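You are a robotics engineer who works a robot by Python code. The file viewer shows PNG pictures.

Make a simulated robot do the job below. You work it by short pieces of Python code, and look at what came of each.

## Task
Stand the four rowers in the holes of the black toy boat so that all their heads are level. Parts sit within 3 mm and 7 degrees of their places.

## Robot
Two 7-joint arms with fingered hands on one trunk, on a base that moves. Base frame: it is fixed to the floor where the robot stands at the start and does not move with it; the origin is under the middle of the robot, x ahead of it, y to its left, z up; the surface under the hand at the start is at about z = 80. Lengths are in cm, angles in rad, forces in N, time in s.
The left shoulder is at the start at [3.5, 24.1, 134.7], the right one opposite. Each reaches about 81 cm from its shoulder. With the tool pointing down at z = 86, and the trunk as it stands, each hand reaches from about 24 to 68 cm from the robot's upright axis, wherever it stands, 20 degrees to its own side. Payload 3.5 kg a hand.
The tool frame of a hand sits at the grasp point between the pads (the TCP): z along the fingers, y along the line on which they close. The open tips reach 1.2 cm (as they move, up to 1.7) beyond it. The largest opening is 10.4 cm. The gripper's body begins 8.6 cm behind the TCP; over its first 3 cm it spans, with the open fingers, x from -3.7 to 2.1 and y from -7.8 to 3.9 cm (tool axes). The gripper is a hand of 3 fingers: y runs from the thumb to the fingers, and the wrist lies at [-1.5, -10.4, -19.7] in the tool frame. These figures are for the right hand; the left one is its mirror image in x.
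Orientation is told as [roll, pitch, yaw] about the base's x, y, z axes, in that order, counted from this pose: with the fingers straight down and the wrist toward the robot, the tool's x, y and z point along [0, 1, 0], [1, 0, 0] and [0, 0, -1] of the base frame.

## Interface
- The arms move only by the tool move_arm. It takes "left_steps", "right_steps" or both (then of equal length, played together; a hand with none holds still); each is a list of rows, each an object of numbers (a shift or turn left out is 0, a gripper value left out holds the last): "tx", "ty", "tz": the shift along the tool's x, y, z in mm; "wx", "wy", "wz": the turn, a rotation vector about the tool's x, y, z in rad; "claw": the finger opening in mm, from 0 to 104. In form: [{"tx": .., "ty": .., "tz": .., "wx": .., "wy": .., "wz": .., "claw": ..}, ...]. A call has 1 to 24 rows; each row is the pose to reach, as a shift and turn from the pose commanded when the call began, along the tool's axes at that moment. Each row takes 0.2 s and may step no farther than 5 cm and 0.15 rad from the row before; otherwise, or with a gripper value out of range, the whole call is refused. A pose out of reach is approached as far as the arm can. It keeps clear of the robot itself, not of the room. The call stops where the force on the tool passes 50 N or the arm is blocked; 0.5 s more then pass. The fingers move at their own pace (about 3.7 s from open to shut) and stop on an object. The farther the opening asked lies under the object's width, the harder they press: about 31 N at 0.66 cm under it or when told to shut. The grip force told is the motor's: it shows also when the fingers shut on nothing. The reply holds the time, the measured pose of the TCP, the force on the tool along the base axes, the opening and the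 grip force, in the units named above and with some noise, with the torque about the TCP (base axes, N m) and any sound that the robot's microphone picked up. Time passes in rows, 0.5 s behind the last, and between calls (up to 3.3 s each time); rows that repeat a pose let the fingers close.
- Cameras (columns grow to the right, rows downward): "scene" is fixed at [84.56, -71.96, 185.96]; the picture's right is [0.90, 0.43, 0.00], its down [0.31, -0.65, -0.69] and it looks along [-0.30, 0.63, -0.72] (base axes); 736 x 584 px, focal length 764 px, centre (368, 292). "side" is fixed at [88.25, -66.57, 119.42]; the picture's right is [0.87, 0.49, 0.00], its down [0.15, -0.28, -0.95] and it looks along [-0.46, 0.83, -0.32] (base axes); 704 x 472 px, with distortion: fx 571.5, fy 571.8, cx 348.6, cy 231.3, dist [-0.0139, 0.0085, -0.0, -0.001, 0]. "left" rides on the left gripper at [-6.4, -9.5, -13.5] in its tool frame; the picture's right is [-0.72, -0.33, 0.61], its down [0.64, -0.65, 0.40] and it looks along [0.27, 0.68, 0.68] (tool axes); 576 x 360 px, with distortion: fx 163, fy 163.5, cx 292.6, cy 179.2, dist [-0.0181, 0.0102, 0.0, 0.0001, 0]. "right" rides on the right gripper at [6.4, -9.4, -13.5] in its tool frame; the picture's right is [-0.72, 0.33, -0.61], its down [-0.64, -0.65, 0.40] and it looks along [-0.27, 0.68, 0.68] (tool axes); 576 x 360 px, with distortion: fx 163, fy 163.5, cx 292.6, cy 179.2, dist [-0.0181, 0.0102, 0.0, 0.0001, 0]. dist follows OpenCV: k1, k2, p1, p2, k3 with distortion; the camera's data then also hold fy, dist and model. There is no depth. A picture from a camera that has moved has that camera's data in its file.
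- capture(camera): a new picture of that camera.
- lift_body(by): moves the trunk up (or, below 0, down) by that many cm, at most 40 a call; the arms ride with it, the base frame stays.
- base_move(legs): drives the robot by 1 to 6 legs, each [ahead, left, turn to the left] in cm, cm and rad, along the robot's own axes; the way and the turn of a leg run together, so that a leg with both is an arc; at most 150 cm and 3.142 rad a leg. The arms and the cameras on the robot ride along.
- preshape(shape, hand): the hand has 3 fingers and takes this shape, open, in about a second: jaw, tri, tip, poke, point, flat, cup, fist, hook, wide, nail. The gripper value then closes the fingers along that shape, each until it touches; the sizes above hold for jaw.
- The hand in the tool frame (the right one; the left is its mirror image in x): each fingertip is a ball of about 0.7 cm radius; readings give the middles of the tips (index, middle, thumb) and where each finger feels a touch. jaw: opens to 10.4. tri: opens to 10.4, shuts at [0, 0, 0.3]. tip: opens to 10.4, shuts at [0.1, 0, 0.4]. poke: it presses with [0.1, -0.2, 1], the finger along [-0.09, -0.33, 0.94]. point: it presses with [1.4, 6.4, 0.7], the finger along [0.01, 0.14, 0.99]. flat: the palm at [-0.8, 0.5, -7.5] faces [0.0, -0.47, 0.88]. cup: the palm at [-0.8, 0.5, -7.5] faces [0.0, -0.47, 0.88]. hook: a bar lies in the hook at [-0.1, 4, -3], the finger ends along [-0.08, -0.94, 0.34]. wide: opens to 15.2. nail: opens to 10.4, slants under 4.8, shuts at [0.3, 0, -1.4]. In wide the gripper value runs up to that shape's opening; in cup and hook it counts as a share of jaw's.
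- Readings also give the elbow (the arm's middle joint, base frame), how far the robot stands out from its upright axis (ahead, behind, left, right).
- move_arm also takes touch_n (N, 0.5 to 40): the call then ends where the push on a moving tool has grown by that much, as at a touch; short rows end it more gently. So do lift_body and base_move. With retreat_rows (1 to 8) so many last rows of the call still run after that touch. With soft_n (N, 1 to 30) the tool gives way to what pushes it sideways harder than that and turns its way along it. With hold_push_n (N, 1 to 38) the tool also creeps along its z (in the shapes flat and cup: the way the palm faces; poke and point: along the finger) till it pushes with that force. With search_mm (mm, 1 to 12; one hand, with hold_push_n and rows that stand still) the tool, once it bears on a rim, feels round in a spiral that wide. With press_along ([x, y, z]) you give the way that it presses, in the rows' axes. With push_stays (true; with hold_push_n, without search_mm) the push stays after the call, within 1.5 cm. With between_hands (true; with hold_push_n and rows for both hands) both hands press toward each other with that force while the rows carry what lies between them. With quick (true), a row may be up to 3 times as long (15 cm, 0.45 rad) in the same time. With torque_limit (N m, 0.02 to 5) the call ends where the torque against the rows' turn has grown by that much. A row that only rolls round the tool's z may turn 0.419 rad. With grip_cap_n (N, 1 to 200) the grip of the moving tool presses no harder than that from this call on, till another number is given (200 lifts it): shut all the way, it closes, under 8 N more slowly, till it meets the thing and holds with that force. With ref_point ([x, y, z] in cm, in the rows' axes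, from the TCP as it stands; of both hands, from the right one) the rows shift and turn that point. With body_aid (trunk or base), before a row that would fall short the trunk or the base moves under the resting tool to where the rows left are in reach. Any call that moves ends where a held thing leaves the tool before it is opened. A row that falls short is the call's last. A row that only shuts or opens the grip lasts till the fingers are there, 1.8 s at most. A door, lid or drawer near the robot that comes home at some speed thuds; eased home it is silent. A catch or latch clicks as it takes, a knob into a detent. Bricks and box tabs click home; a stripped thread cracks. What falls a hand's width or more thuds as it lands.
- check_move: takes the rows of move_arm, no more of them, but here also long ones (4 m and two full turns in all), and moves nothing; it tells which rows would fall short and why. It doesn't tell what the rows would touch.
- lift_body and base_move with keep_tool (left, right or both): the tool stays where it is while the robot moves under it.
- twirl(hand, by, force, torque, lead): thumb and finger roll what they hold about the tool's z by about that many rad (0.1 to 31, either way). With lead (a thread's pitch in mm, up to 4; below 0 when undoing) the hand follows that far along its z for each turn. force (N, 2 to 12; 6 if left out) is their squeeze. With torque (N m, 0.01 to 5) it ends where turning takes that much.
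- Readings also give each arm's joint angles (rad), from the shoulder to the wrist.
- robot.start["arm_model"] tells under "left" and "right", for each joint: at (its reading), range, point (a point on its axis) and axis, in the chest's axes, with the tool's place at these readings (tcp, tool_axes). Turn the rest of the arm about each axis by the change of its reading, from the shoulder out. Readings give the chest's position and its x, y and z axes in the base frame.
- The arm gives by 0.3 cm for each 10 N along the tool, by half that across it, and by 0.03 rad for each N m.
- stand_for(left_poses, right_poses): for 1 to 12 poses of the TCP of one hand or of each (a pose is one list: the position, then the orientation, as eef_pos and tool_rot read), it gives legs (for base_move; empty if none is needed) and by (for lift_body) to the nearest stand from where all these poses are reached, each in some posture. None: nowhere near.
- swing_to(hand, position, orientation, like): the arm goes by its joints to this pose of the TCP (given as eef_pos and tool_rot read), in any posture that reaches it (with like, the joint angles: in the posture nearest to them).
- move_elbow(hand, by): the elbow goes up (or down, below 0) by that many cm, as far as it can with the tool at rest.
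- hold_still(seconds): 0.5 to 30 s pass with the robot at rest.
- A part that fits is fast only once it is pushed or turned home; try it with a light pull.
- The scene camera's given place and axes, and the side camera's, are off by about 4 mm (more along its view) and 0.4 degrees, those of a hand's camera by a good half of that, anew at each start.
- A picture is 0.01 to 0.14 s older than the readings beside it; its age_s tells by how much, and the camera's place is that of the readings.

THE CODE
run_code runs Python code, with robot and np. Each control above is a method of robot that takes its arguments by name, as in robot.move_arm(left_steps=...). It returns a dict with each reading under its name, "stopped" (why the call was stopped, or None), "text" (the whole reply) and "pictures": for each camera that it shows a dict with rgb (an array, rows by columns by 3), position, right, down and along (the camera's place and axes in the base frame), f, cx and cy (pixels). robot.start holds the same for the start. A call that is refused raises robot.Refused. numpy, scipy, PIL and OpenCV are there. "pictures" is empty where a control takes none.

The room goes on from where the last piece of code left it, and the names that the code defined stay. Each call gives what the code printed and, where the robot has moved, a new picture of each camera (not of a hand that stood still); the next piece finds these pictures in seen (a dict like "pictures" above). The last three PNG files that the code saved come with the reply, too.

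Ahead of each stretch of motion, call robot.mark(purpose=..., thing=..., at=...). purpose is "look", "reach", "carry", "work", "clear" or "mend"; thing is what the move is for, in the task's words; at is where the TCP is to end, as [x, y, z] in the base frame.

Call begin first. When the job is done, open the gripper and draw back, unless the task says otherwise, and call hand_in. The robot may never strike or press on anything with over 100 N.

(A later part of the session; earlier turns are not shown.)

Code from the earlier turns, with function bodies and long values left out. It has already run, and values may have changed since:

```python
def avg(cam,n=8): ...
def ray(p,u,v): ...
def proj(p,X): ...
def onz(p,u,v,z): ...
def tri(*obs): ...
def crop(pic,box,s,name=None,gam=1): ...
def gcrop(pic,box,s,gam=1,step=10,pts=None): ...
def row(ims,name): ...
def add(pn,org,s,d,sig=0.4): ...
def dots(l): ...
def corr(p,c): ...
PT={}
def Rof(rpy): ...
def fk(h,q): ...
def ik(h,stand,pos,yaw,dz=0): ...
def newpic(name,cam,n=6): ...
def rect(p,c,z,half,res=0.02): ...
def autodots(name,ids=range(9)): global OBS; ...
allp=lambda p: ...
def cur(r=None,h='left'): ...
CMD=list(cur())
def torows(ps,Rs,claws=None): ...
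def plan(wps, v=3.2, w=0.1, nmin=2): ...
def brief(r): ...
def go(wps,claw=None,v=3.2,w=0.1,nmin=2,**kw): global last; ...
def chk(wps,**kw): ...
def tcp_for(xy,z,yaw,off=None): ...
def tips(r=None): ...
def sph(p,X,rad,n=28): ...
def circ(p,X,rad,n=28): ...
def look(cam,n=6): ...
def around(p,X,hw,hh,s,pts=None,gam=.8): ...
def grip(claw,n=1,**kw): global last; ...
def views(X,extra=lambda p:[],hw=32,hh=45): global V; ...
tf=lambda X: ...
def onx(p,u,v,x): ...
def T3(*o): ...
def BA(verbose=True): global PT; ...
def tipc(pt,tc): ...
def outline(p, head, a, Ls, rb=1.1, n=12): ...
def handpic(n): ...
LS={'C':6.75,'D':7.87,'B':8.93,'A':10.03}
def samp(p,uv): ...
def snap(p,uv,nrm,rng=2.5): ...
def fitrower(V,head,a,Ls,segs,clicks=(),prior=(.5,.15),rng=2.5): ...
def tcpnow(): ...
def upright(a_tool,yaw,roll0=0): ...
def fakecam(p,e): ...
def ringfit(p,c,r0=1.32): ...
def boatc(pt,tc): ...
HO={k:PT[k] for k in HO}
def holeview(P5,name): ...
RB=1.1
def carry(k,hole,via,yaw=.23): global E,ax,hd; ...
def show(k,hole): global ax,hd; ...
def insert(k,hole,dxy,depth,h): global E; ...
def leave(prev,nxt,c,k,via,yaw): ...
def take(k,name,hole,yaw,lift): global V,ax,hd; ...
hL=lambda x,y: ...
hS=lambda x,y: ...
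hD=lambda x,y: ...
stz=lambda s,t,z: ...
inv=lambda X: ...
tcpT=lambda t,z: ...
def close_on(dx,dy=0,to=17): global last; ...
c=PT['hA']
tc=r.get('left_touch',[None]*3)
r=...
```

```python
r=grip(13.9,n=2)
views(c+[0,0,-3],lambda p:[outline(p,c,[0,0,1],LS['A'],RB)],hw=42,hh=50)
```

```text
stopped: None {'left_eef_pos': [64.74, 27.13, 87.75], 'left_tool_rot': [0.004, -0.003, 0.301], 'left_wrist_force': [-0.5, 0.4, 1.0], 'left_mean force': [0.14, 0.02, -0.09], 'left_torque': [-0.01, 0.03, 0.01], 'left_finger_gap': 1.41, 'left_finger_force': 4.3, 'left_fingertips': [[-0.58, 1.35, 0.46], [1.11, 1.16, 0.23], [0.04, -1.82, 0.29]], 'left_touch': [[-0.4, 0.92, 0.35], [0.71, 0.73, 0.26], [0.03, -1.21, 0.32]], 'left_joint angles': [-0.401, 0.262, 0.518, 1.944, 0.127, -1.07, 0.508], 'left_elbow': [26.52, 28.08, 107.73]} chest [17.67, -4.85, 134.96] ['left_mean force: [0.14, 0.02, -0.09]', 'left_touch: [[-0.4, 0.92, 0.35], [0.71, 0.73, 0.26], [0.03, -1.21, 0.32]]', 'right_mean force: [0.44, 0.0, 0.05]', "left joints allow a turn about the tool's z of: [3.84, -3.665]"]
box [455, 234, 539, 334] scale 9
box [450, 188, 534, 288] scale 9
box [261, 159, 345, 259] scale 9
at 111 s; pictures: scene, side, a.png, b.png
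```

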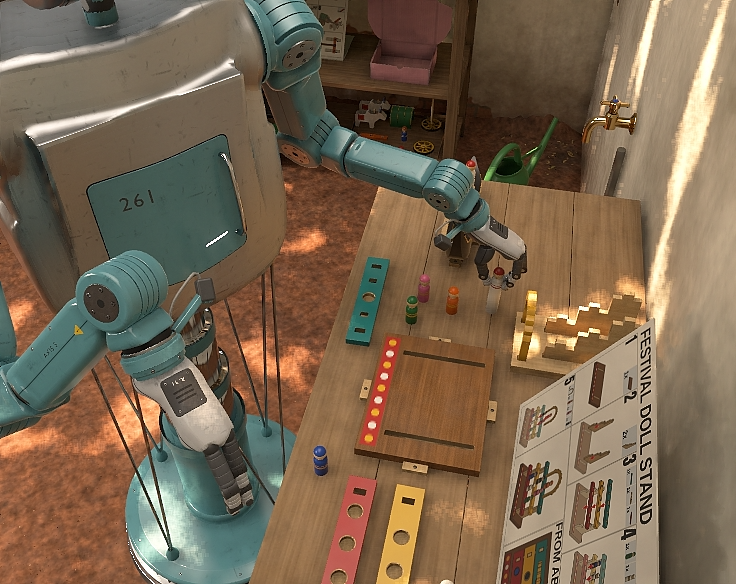

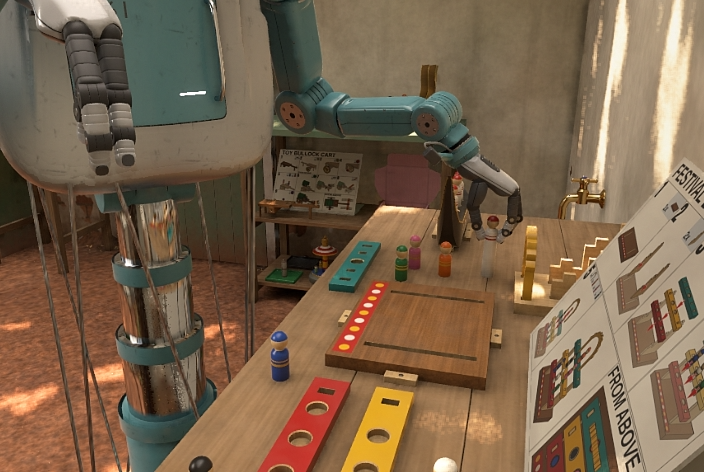

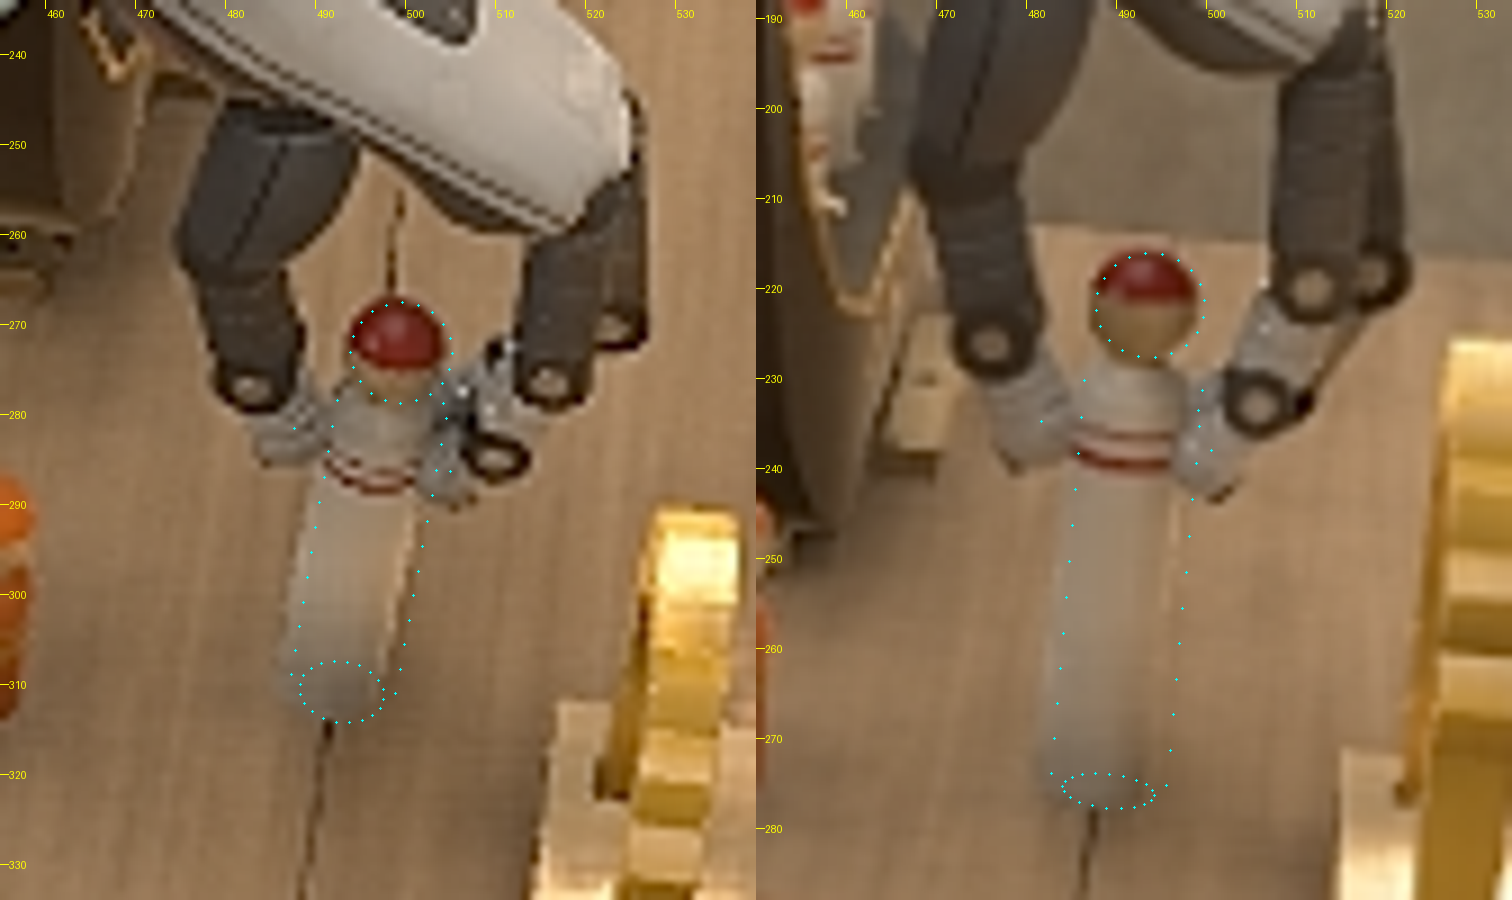

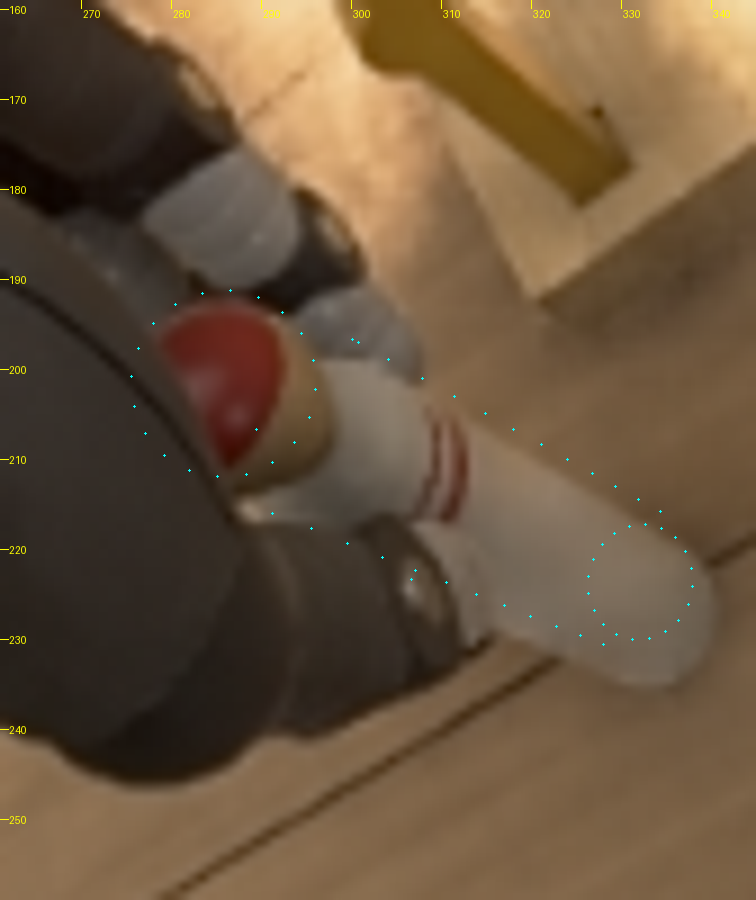

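```python
robot.mark(purpose='carry',thing='longest rower',at=[51.7,45.0,88.9])
r=go([(CMD[0]+[0,0,2],.3),(CMD[0]+[-.3,1,6],.3)],v=1.5)
p,R=tcpnow();ax=R@[-.025,.025,-1];hd=p+R@[-.03,-.05,-2.2]
V={k:look(k) for k in('scene','side','left')}
hd,ax=fitrower(V,hd,ax,LS['A'],[('scene','L',.5,5.5),('scene','R',.4,4.5),('side','L',.5,6),('side','R',.5,5.5),('side','H',-1.8,1.8),('scene','H',-1.4,1.4),('left','R',.4,7),('left','L',.3,2.5),('side','B',-1.2,1.2),('left','B',-1.2,1.2)],rng=2)
IH=((hd-ax*LS['A']-p)@R,ax@R);print('base in tool',IH[0],'axis',np.round(IH[1],3).tolist());HELD=V['left']
gcrop(HELD,(270,185,345,245),10,.8,pts=outline(HELD,hd,ax,LS['A'],RB)).save('b.png')
```

```text
stopped: None {'left_eef_pos': [64.42, 28.24, 93.54], 'left_tool_rot': [0.005, -0.003, 0.301], 'left_wrist_force': [-0.2, 0.1, 0.1], 'left_torque': [-0.01, -0.01, 0.02], 'left_finger_gap': 1.38, 'left_finger_force': 1.7, 'left_fingertips': [[-0.65, 1.44, 0.51], [1.0, 1.18, 0.36], [-0.05, -1.8, 0.3]], 'left_touch': [[-0.42, 0.95, 0.49], [0.69, 0.71, 0.47], [-0.05, -1.16, 0.29]], 'left_joint angles': [-0.436, 0.318, 0.606, 2.117, 0.225, -1.248, 0.497], 'left_elbow': [26.38, 30.45, 108.51]} chest [17.67, -4.85, 134.96] ['left_touch: [[-0.42, 0.95, 0.49], [0.69, 0.71, 0.47], [-0.05, -1.16, 0.29]]', "left joints allow a turn about the tool's z of: [3.84, -3.84]"]
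tcp read [64.42 28.24 93.54] cam [64.31 28.16 93.86] cmd [64.43 28.17 93.69]
edges 81 rms 0.98 head [64.13 28.31 95.87] axis [-0.013, 0.034, 0.999] base [64.27 27.97 85.88]
box [473, 224, 525, 300] scale 9
box [466, 173, 518, 249] scale 9
box [286, 177, 338, 253] scale 9
base in tool [-0.23 -0.18  7.83] axis [0.041, 0.0, -0.999]
at 113 s; pictures: scene, left, side, a.png, b.png
```

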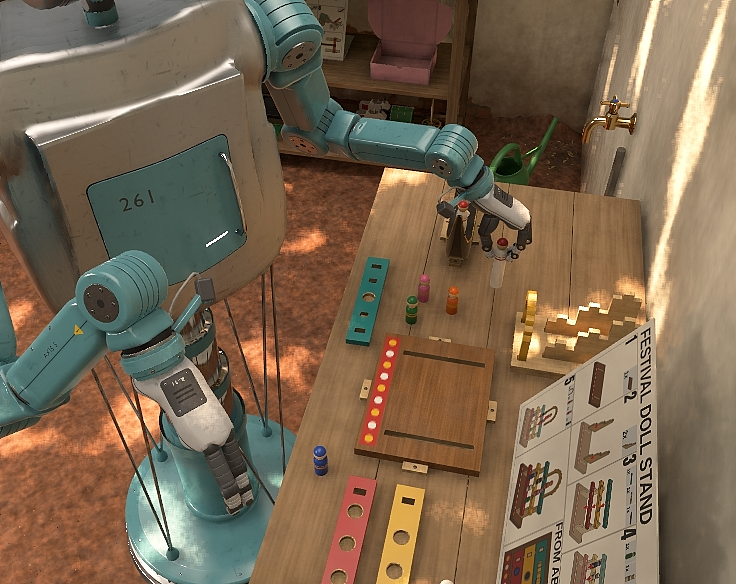

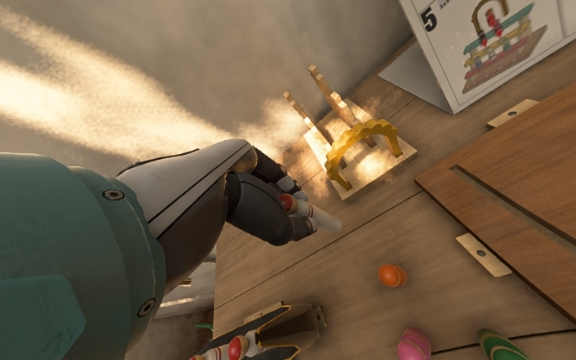

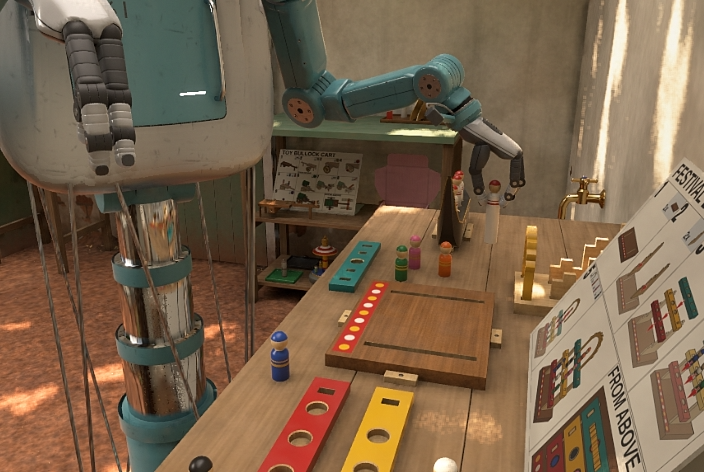

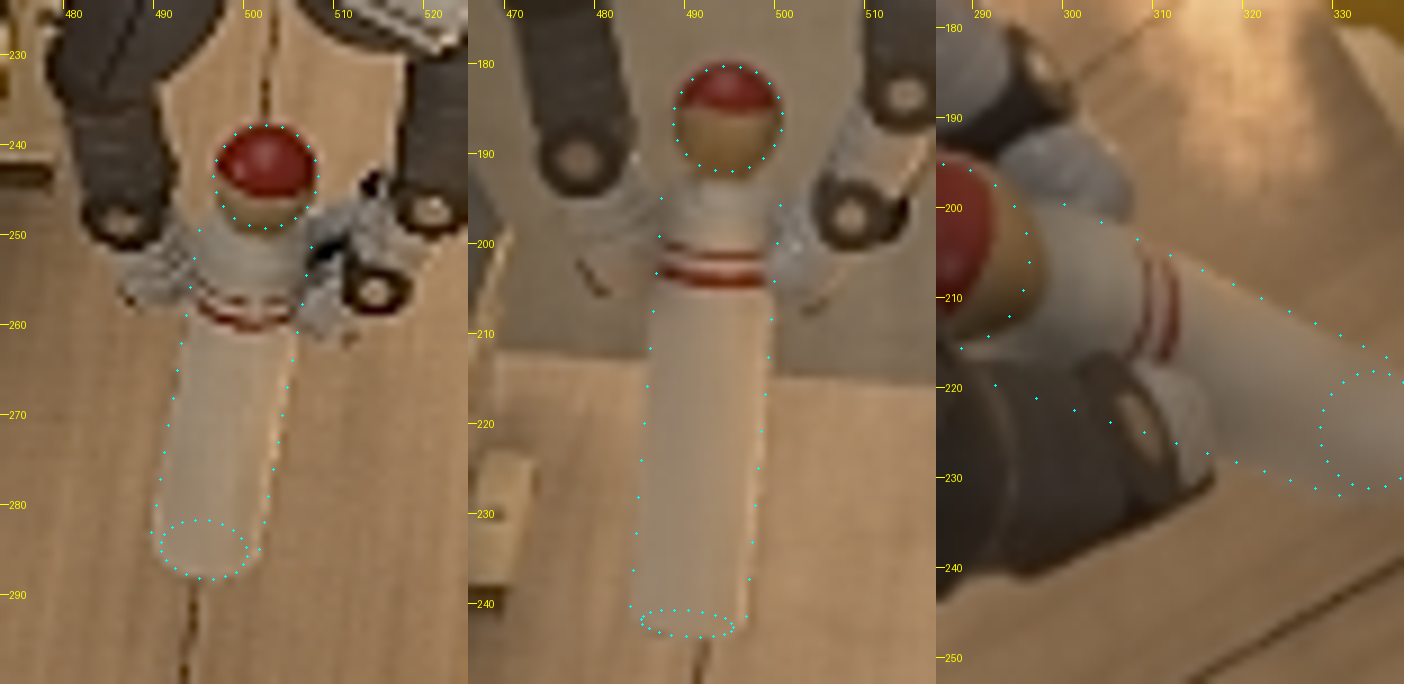

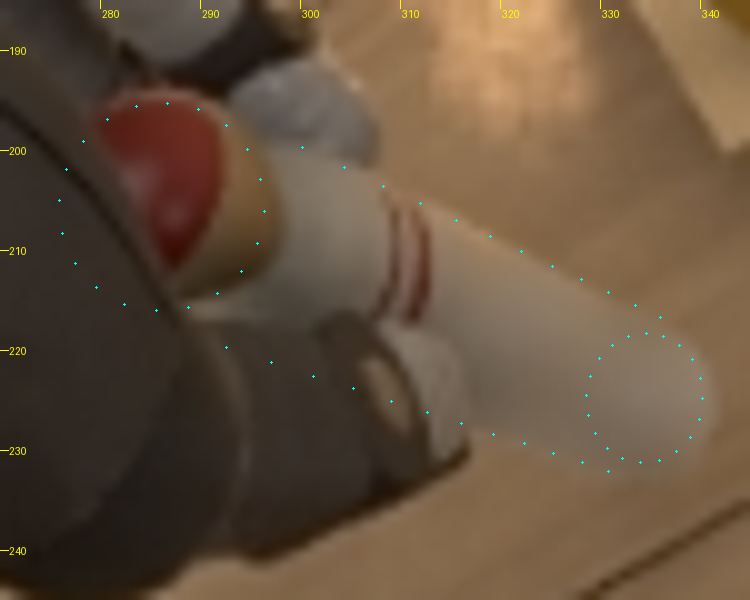

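```python
IH=(np.array([-.23,-.18,7.83]),np.array([.028,.003,-1.]))
r=grip(12.1,grip_cap_n=6)
ok=not r['stopped'] and all(t is not None for t in r.get('left_touch',[None])) and r['left_fingertips'][0][1]>1.1
if ok:
    carry('A','H2',lambda tgt,E:[([62.5,38,96],.27),([57.5,45.5,96.5],E),(tgt+[1.0,.23,1.2],E)])
```

```text
stopped: None {'left_eef_pos': [64.46, 28.21, 93.52], 'left_tool_rot': [0.005, -0.003, 0.301], 'left_wrist_force': [0.5, -0.7, -0.8], 'left_mean force': [0.14, -0.17, -0.43], 'left_torque': [0.01, -0.03, -0.03], 'left_finger_gap': 1.43, 'left_finger_force': 6.2, 'left_fingertips': [[-0.65, 1.44, 0.51], [1.1, 1.19, 0.31], [0.01, -1.7, 0.35]], 'left_touch': [[-0.45, 0.98, 0.4], [0.73, 0.71, 0.39], [0.0, -1.18, 0.32]], 'left_joint angles': [-0.436, 0.318, 0.606, 2.117, 0.225, -1.248, 0.497], 'left_elbow': [26.38, 30.45, 108.51]} chest [17.68, -4.85, 134.96] ['left_mean force: [0.14, -0.17, -0.43]', 'left_touch: [[-0.45, 0.98, 0.4], [0.73, 0.71, 0.39], [0.0, -1.18, 0.32]]', 'right_mean force: [0.11, 0.17, 0.13]', "left joints allow a turn about the tool's z of: [3.84, -3.84]"]
[ 0.03 -0.    0.23] [51.89 45.08 94.36]
every row is in reach
left fingertips at the last pose, as now bent (base frame): [[53.4, 44.9, 93.8], [52.8, 46.5, 94.1], [50.2, 44.7, 94.0]]
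stopped: None {'left_eef_pos': [51.85, 45.03, 94.21], 'left_tool_rot': [0.028, -0.005, 0.236], 'left_wrist_force': [-0.5, 0.3, -0.3], 'left_torque': [-0.01, -0.01, -0.03], 'left_finger_gap': 1.43, 'left_finger_force': 6.2, 'left_fingertips': [[-0.65, 1.44, 0.51], [1.1, 1.19, 0.31], [0.01, -1.7, 0.35]], 'left_touch': [[-0.33, 0.88, 0.36], [0.73, 0.78, 0.29], [0.01, -1.18, 0.29]], 'left_joint angles': [-0.855, 0.19, 1.091, 1.976, 0.874, -0.927, -0.096], 'left_elbow': [15.52, 33.13, 115.76]} chest [17.47, -4.75, 134.95] ['left_touch: [[-0.33, 0.88, 0.36], [0.73, 0.78, 0.29], [0.01, -1.18, 0.29]]', "left joints allow a turn about the tool's z of: [3.316, -4.538]"]
tcp read [51.85 45.03 94.21] cam [51.88 45.17 94.26] cmd [51.89 45.08 94.36]
base [51.73 45.07 86.41] hole [51.74 45.04 85.53]
box [420, 148, 510, 248] scale 9
box [410, 141, 500, 241] scale 9
box [278, 169, 368, 269] scale 9
at 116 s; pictures: scene, left, side, a.png, b.png
```

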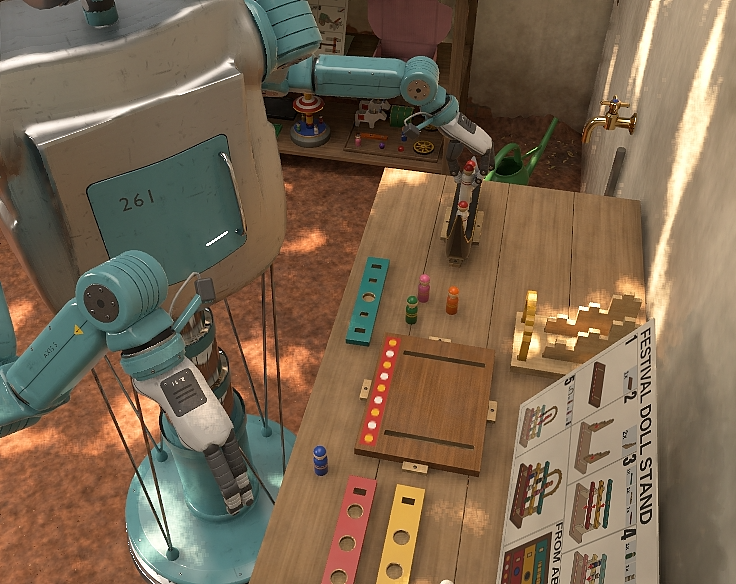

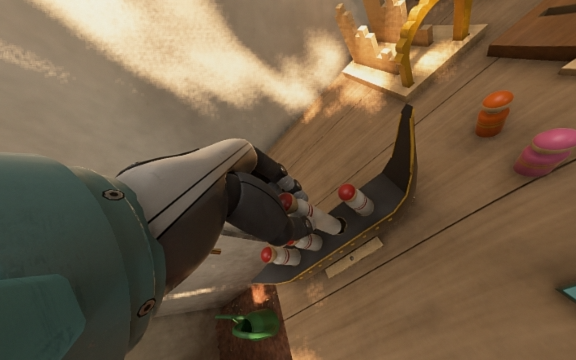

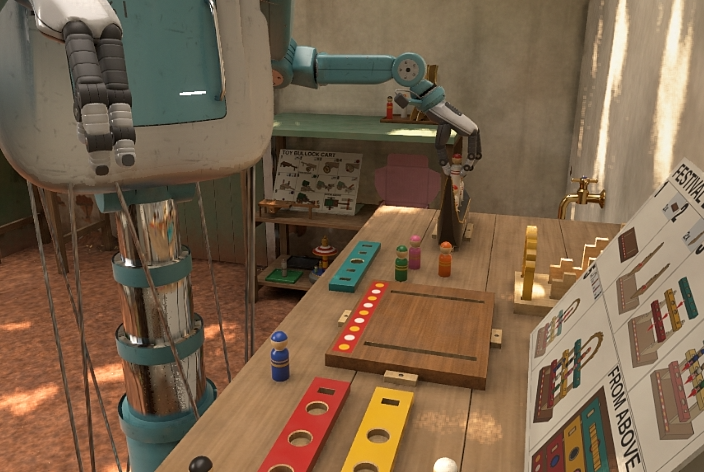

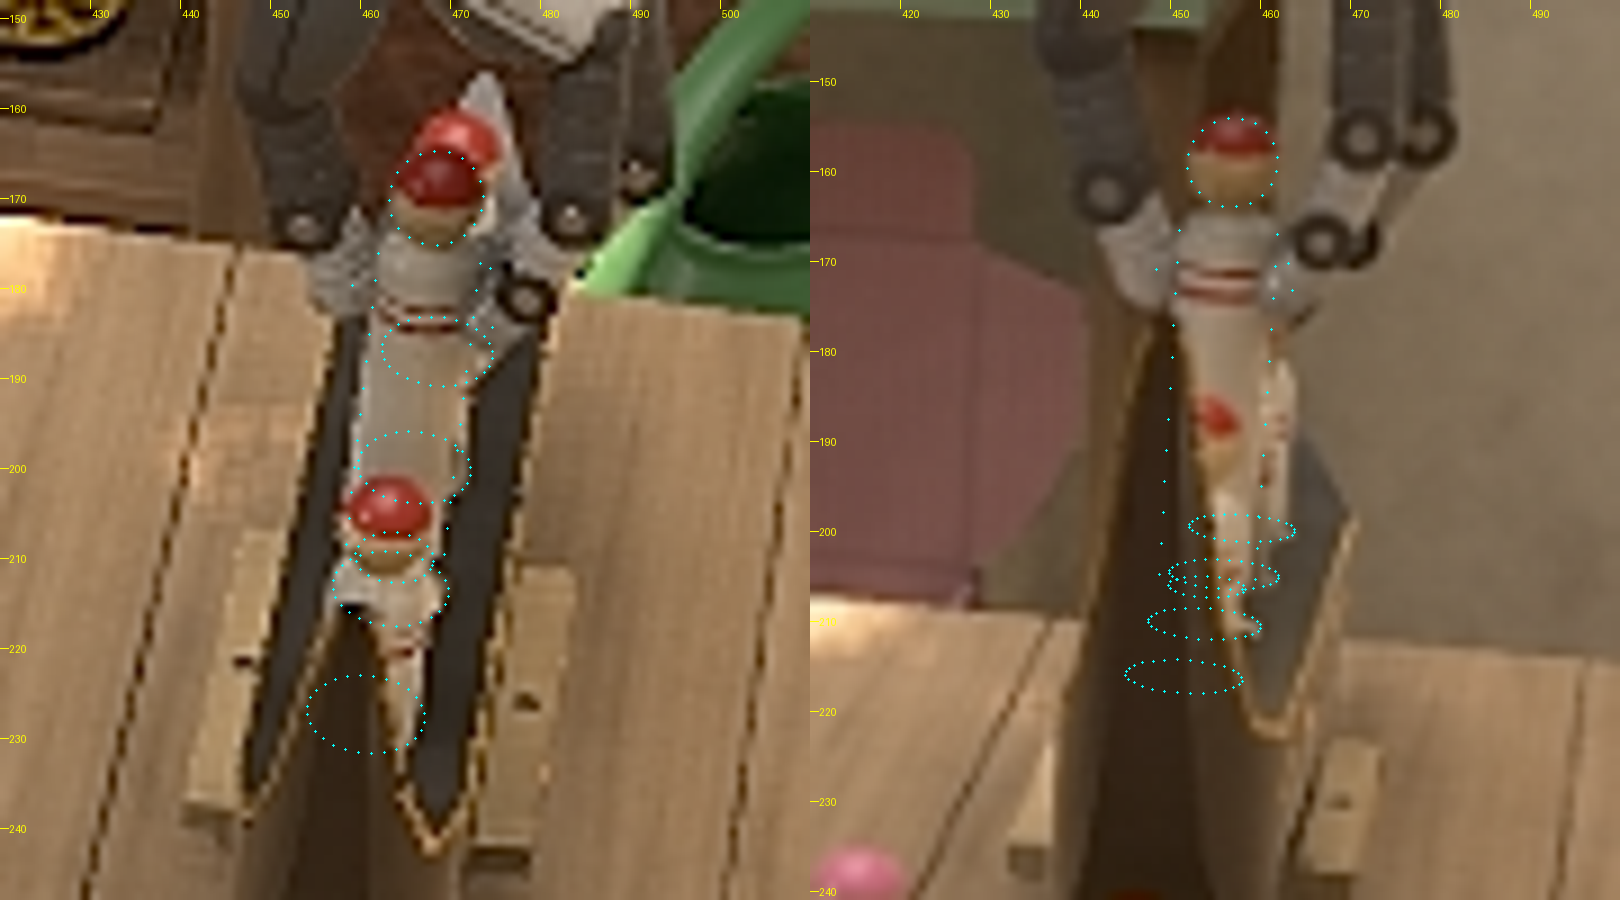

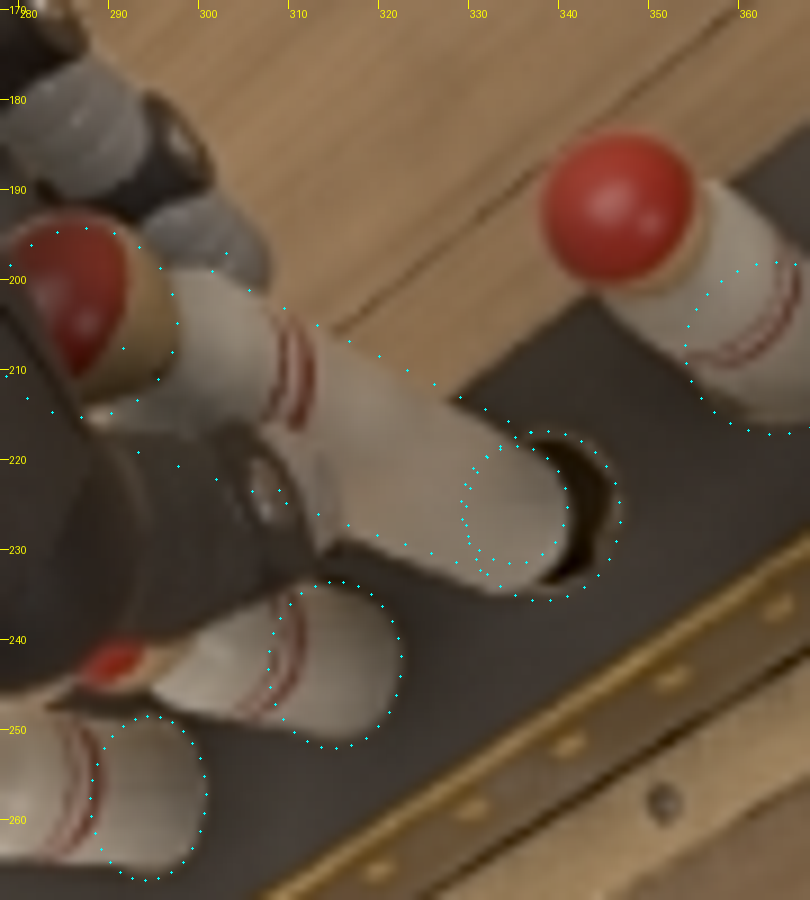

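```python
b=CMD[0]+CMD[1]@IH[0]+[0,0,0]
IH=(np.array([.06,-.29,7.83]),np.array([.002,.025,-1.]))
E=upright(IH[1],.23);t=b-Rof(E)@IH[0];end=t-[0,0,.9+4.55+.25];print(t-CMD[0],E)
r=go([(t-[0,0,.3],E),(t-[0,0,.7],E),(end,E)],v=.45,w=.03,touch_n=2.5)
if r['stopped']:CMD[:]=[np.r_[end[:2],max(end[2],cur()[0][2])],Rof(E)]
show('A','H2')
```

```text
[-0.04 -0.1   0.  ] [np.float64(0.001999997333339682), np.float64(-0.02499474365030093), 0.23]
stopped: None {'left_eef_pos': [51.91, 45.01, 88.77], 'left_tool_rot': [0.002, -0.028, 0.235], 'left_wrist_force': [-0.6, -0.4, 1.4], 'left_torque': [0.0, 0.02, -0.01], 'left_finger_gap': 1.27, 'left_finger_force': 5.5, 'left_fingertips': [[-0.6, 1.25, 0.41], [1.13, 1.26, 0.45], [0.08, -1.72, 0.27]], 'left_touch': [[-0.37, 0.96, 0.42], [0.72, 0.7, 0.4], [0.12, -1.2, 0.34]], 'left_joint angles': [-0.787, 0.169, 1.005, 1.808, 0.894, -0.773, -0.215], 'left_elbow': [16.31, 31.44, 113.91]} chest [17.45, -4.78, 134.95] ['left_touch: [[-0.37, 0.96, 0.42], [0.72, 0.7, 0.4], [0.12, -1.2, 0.34]]', "left joints allow a turn about the tool's z of: [3.142, -4.363]"]
tcp read [51.91 45.01 88.77] cam [52.01 45.04 88.76] cmd [51.85 44.98 88.66]
base [51.88 45.08 80.93] hole [51.74 45.04 85.53]
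box [420, 148, 510, 248] scale 9
box [410, 141, 500, 241] scale 9
box [250, 159, 340, 259] scale 9
at 120 s; pictures: scene, left, side, a.png, b.png
```

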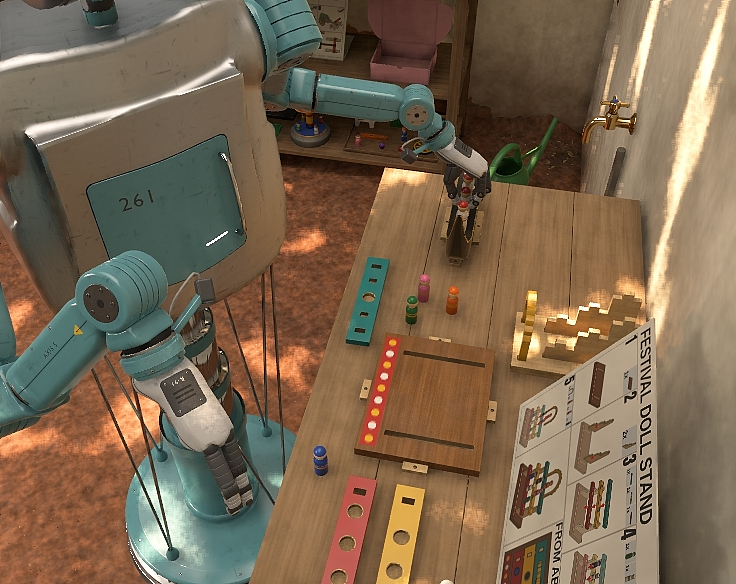

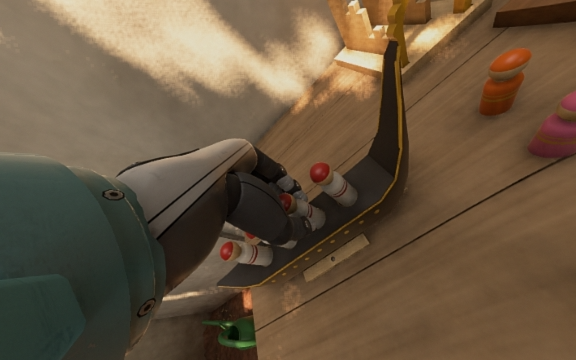

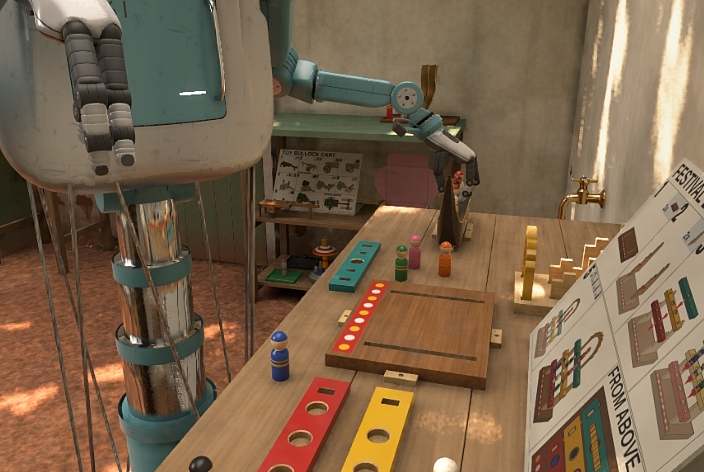

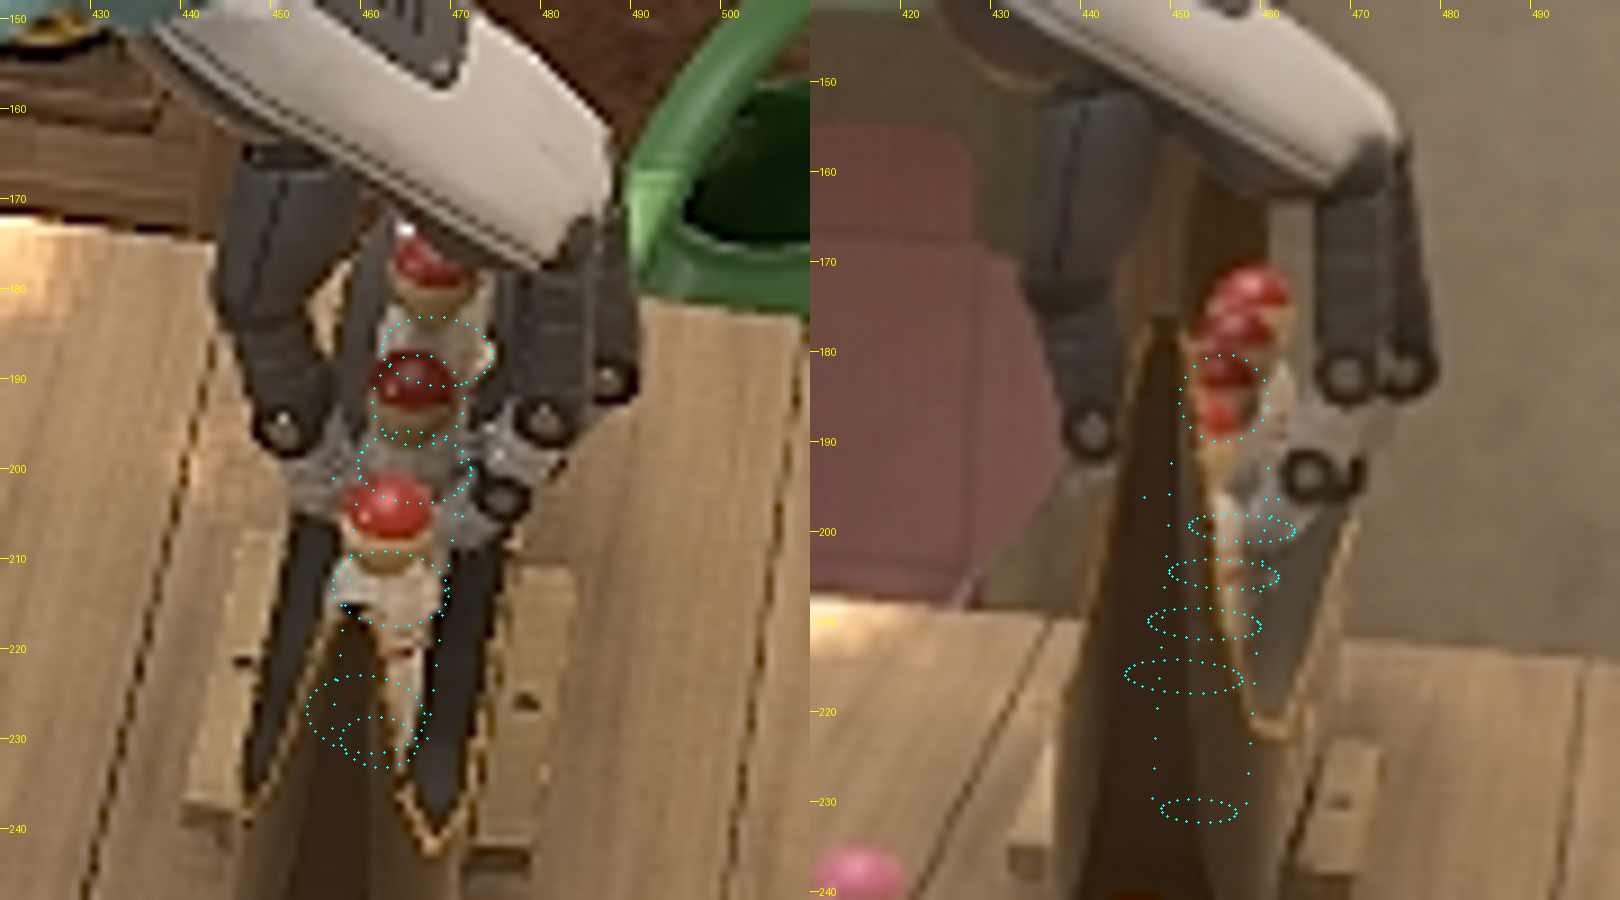

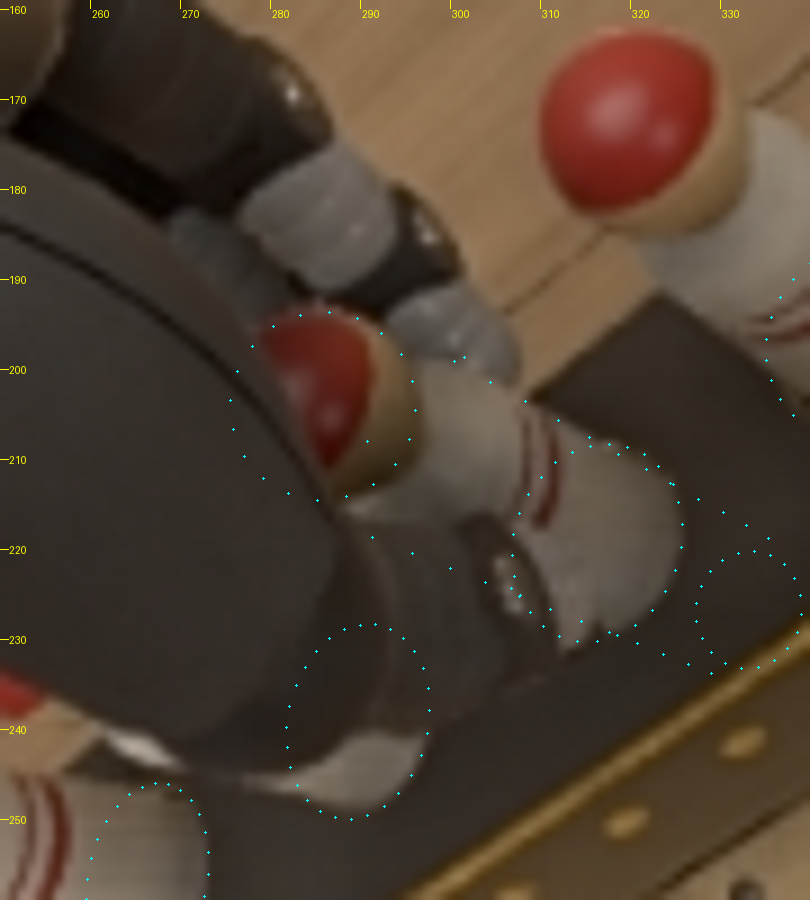

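```python
import inspect
print(CMD)
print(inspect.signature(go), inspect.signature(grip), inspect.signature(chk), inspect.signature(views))
print(tcpnow())
print(E)
wps=[(CMD[0]+np.array([0,0,3.]),E),(CMD[0]+np.array([0,0,6.]),E),(np.array([52,50,104.]),.23)]
print(chk(wps))
```

```text
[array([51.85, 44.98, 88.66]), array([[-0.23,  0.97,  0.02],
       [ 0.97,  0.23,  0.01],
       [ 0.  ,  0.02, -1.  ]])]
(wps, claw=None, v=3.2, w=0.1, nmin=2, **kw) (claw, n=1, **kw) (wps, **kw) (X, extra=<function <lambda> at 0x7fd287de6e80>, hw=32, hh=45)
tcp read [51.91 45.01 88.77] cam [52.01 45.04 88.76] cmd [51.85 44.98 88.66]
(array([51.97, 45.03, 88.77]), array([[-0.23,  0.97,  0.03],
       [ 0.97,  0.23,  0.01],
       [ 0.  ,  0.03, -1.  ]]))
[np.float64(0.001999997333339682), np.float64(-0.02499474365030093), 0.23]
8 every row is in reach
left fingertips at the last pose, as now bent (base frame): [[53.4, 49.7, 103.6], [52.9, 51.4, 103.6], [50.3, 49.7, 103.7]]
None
at 120 s; pictures: scene, side
```

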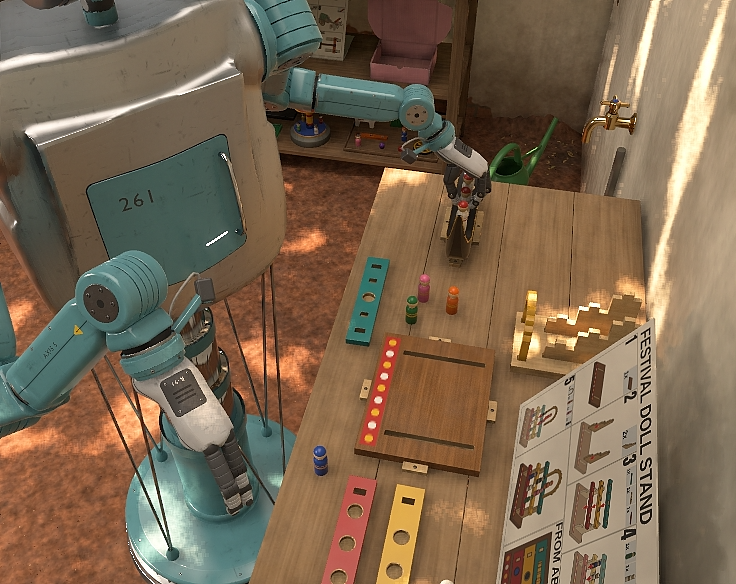

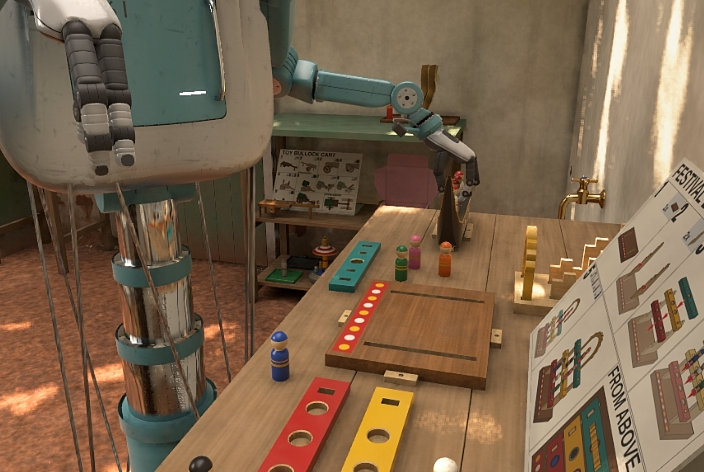

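```python
robot.mark(purpose='clear',thing='longest rower',at=[52,50,104])
r=grip(40)
print(r['text'] if isinstance(r,dict) else r)
```

```text
stopped: None {'left_eef_pos': [51.82, 45.01, 88.66], 'left_tool_rot': [0.002, -0.028, 0.235], 'left_wrist_force': [-1.2, -0.6, 0.5], 'left_mean force': [0.09, -0.04, 0.55], 'left_torque': [0.02, -0.01, 0.03], 'left_finger_gap': 3.52, 'left_finger_force': 0.0, 'left_fingertips': [[-0.59, 2.71, 0.38], [1.13, 2.75, 0.38], [0.02, -2.78, 0.48]], 'left_joint angles': [-0.787, 0.169, 1.004, 1.806, 0.894, -0.771, -0.216], 'left_elbow': [16.31, 31.44, 113.91]} chest [17.46, -4.76, 134.94] ['left_mean force: [0.09, -0.04, 0.55]', 'right_mean force: [0.12, 0.01, -0.26]', "left joints allow a turn about the tool's z of: [3.142, -4.363]"]
time_s: 121.6
left_eef_pos: [51.82, 45.01, 88.66]
left_tool_rot: [0.002, -0.028, 0.235]
left_wrist_force: [-1.2, -0.6, 0.5]
left_mean force: [0.09, -0.04, 0.55]
left_torque: [0.02, -0.01, 0.03]
left_finger_gap: 3.52
left_finger_force: 0.0
left_shape: jaw
left_fingertips: [[-0.59, 2.71, 0.38], [1.13, 2.75, 0.38], [0.02, -2.78, 0.48]]
left_joint angles: [-0.787, 0.169, 1.004, 1.806, 0.894, -0.771, -0.216]
left_elbow: [16.31, 31.44, 113.91]
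right_eef_pos: [50.03, -37.29, 111.73]
right_tool_rot: [-0.002, 0.0, -0.5]
right_wrist_force: [0.9, 0.2, 0.0]
right_mean force: [0.12, 0.01, -0.26]
right_torque: [-0.01, -0.01, 0.01]
right_finger_gap: 10.38
right_finger_force: 0.1
right_shape: jaw
right_fingertips: [[0.57, 5.77, 0.36], [-1.01, 5.93, 0.41], [0.04, -5.92, 0.2]]
right_joint angles: [0.66, 0.258, -0.555, 2.131, 0.22, -1.96, 0.66]
right_elbow: [21.44, -41.68, 112.23]
left joints allow a turn about the tool's z of: [3.142, -4.363]
trunk travel left (down, up): [-44.3, 31.1]
robot x, y, heading: [15.74, -4.16, -0.505]
stands out: [53.1, 24.9, 65.9, 37.0]
chest position: [17.46, -4.76, 134.94]
chest axes: [[0.8768, -0.4791, -0.0414], [0.4795, 0.8775, 0.0], [0.0364, -0.0199, 0.9991]]
at 122 s; pictures: scene, left, side
```

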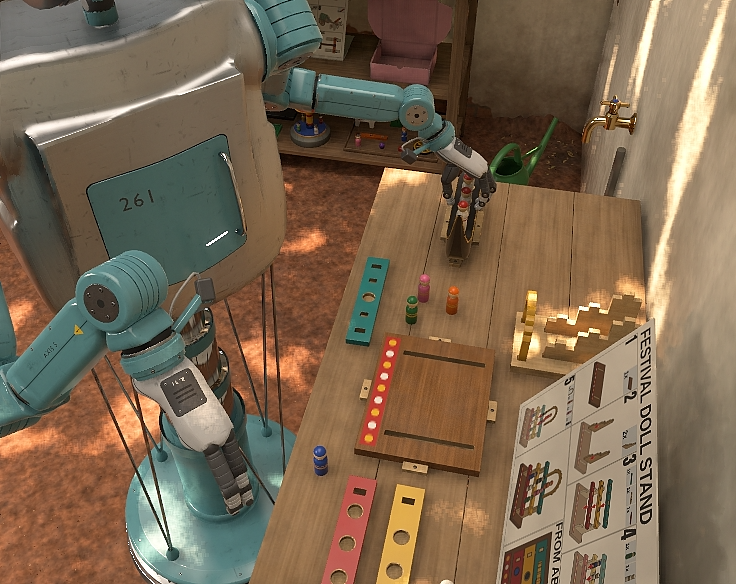

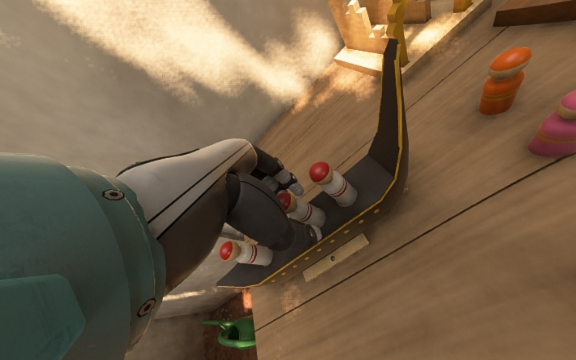

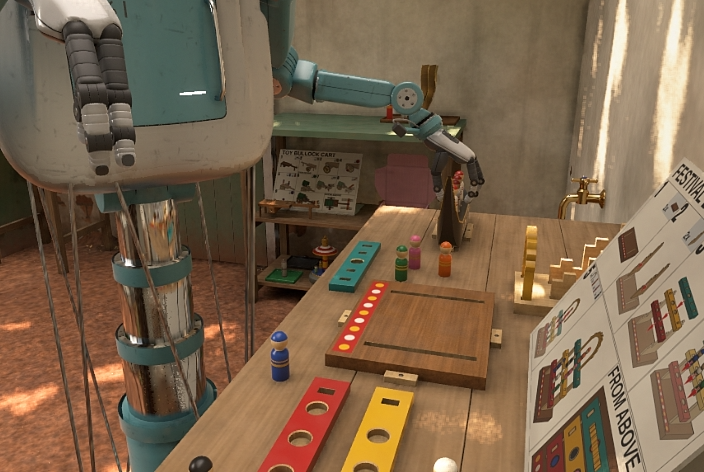

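```python
wps=[(CMD[0]+np.array([0,0,3.]),E),(CMD[0]+np.array([0,0,6.]),E),(np.array([52,50,104.]),.23)]
r=go(wps)
```

```text
stopped: None {'left_eef_pos': [52.03, 49.97, 104.04], 'left_tool_rot': [-0.002, -0.004, 0.231], 'left_wrist_force': [-0.7, 1.0, 0.0], 'left_torque': [-0.02, 0.01, 0.01], 'left_finger_gap': 3.52, 'left_finger_force': 0.1, 'left_fingertips': [[-0.59, 2.71, 0.38], [1.13, 2.75, 0.38], [0.02, -2.78, 0.48]], 'left_joint angles': [-0.855, 0.305, 1.422, 1.96, 1.11, -1.225, -0.185], 'left_elbow': [17.69, 36.1, 117.21]} chest [17.47, -4.75, 134.98] ["left joints allow a turn about the tool's z of: [2.967, -1.396]"]
at 124 s; pictures: scene, left, side
```

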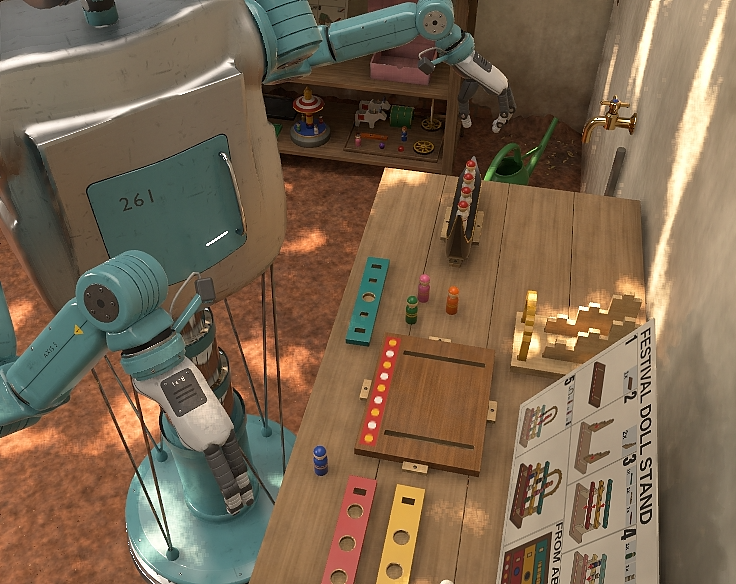

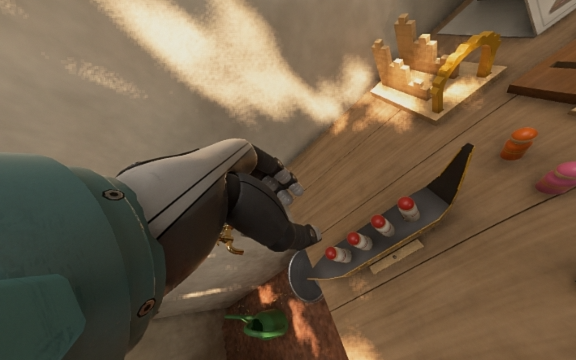

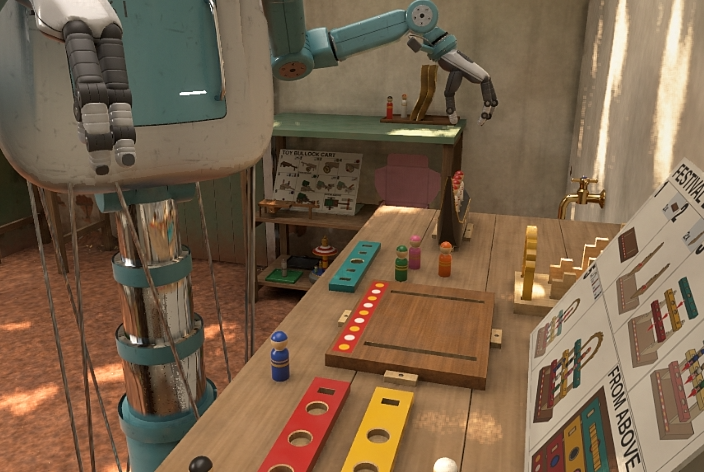

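```python
print(HO)
X=np.array([51.25,47.2,89.5])
views(X, lambda p:[sph(p,np.array([h[0],h[1],91.05]),1.0) for h in HO.values()], hw=60,hh=50)
```

```text
{'H1': array([52.73, 40.76, 85.53]), 'H2': array([51.74, 45.04, 85.53]), 'H3': array([50.76, 49.32, 85.53]), 'H4': array([49.77, 53.59, 85.53])}
box [406, 141, 526, 241] scale 9
box [396, 139, 516, 239] scale 9
box [308, 181, 428, 281] scale 9
at 124 s; pictures: b.png
```

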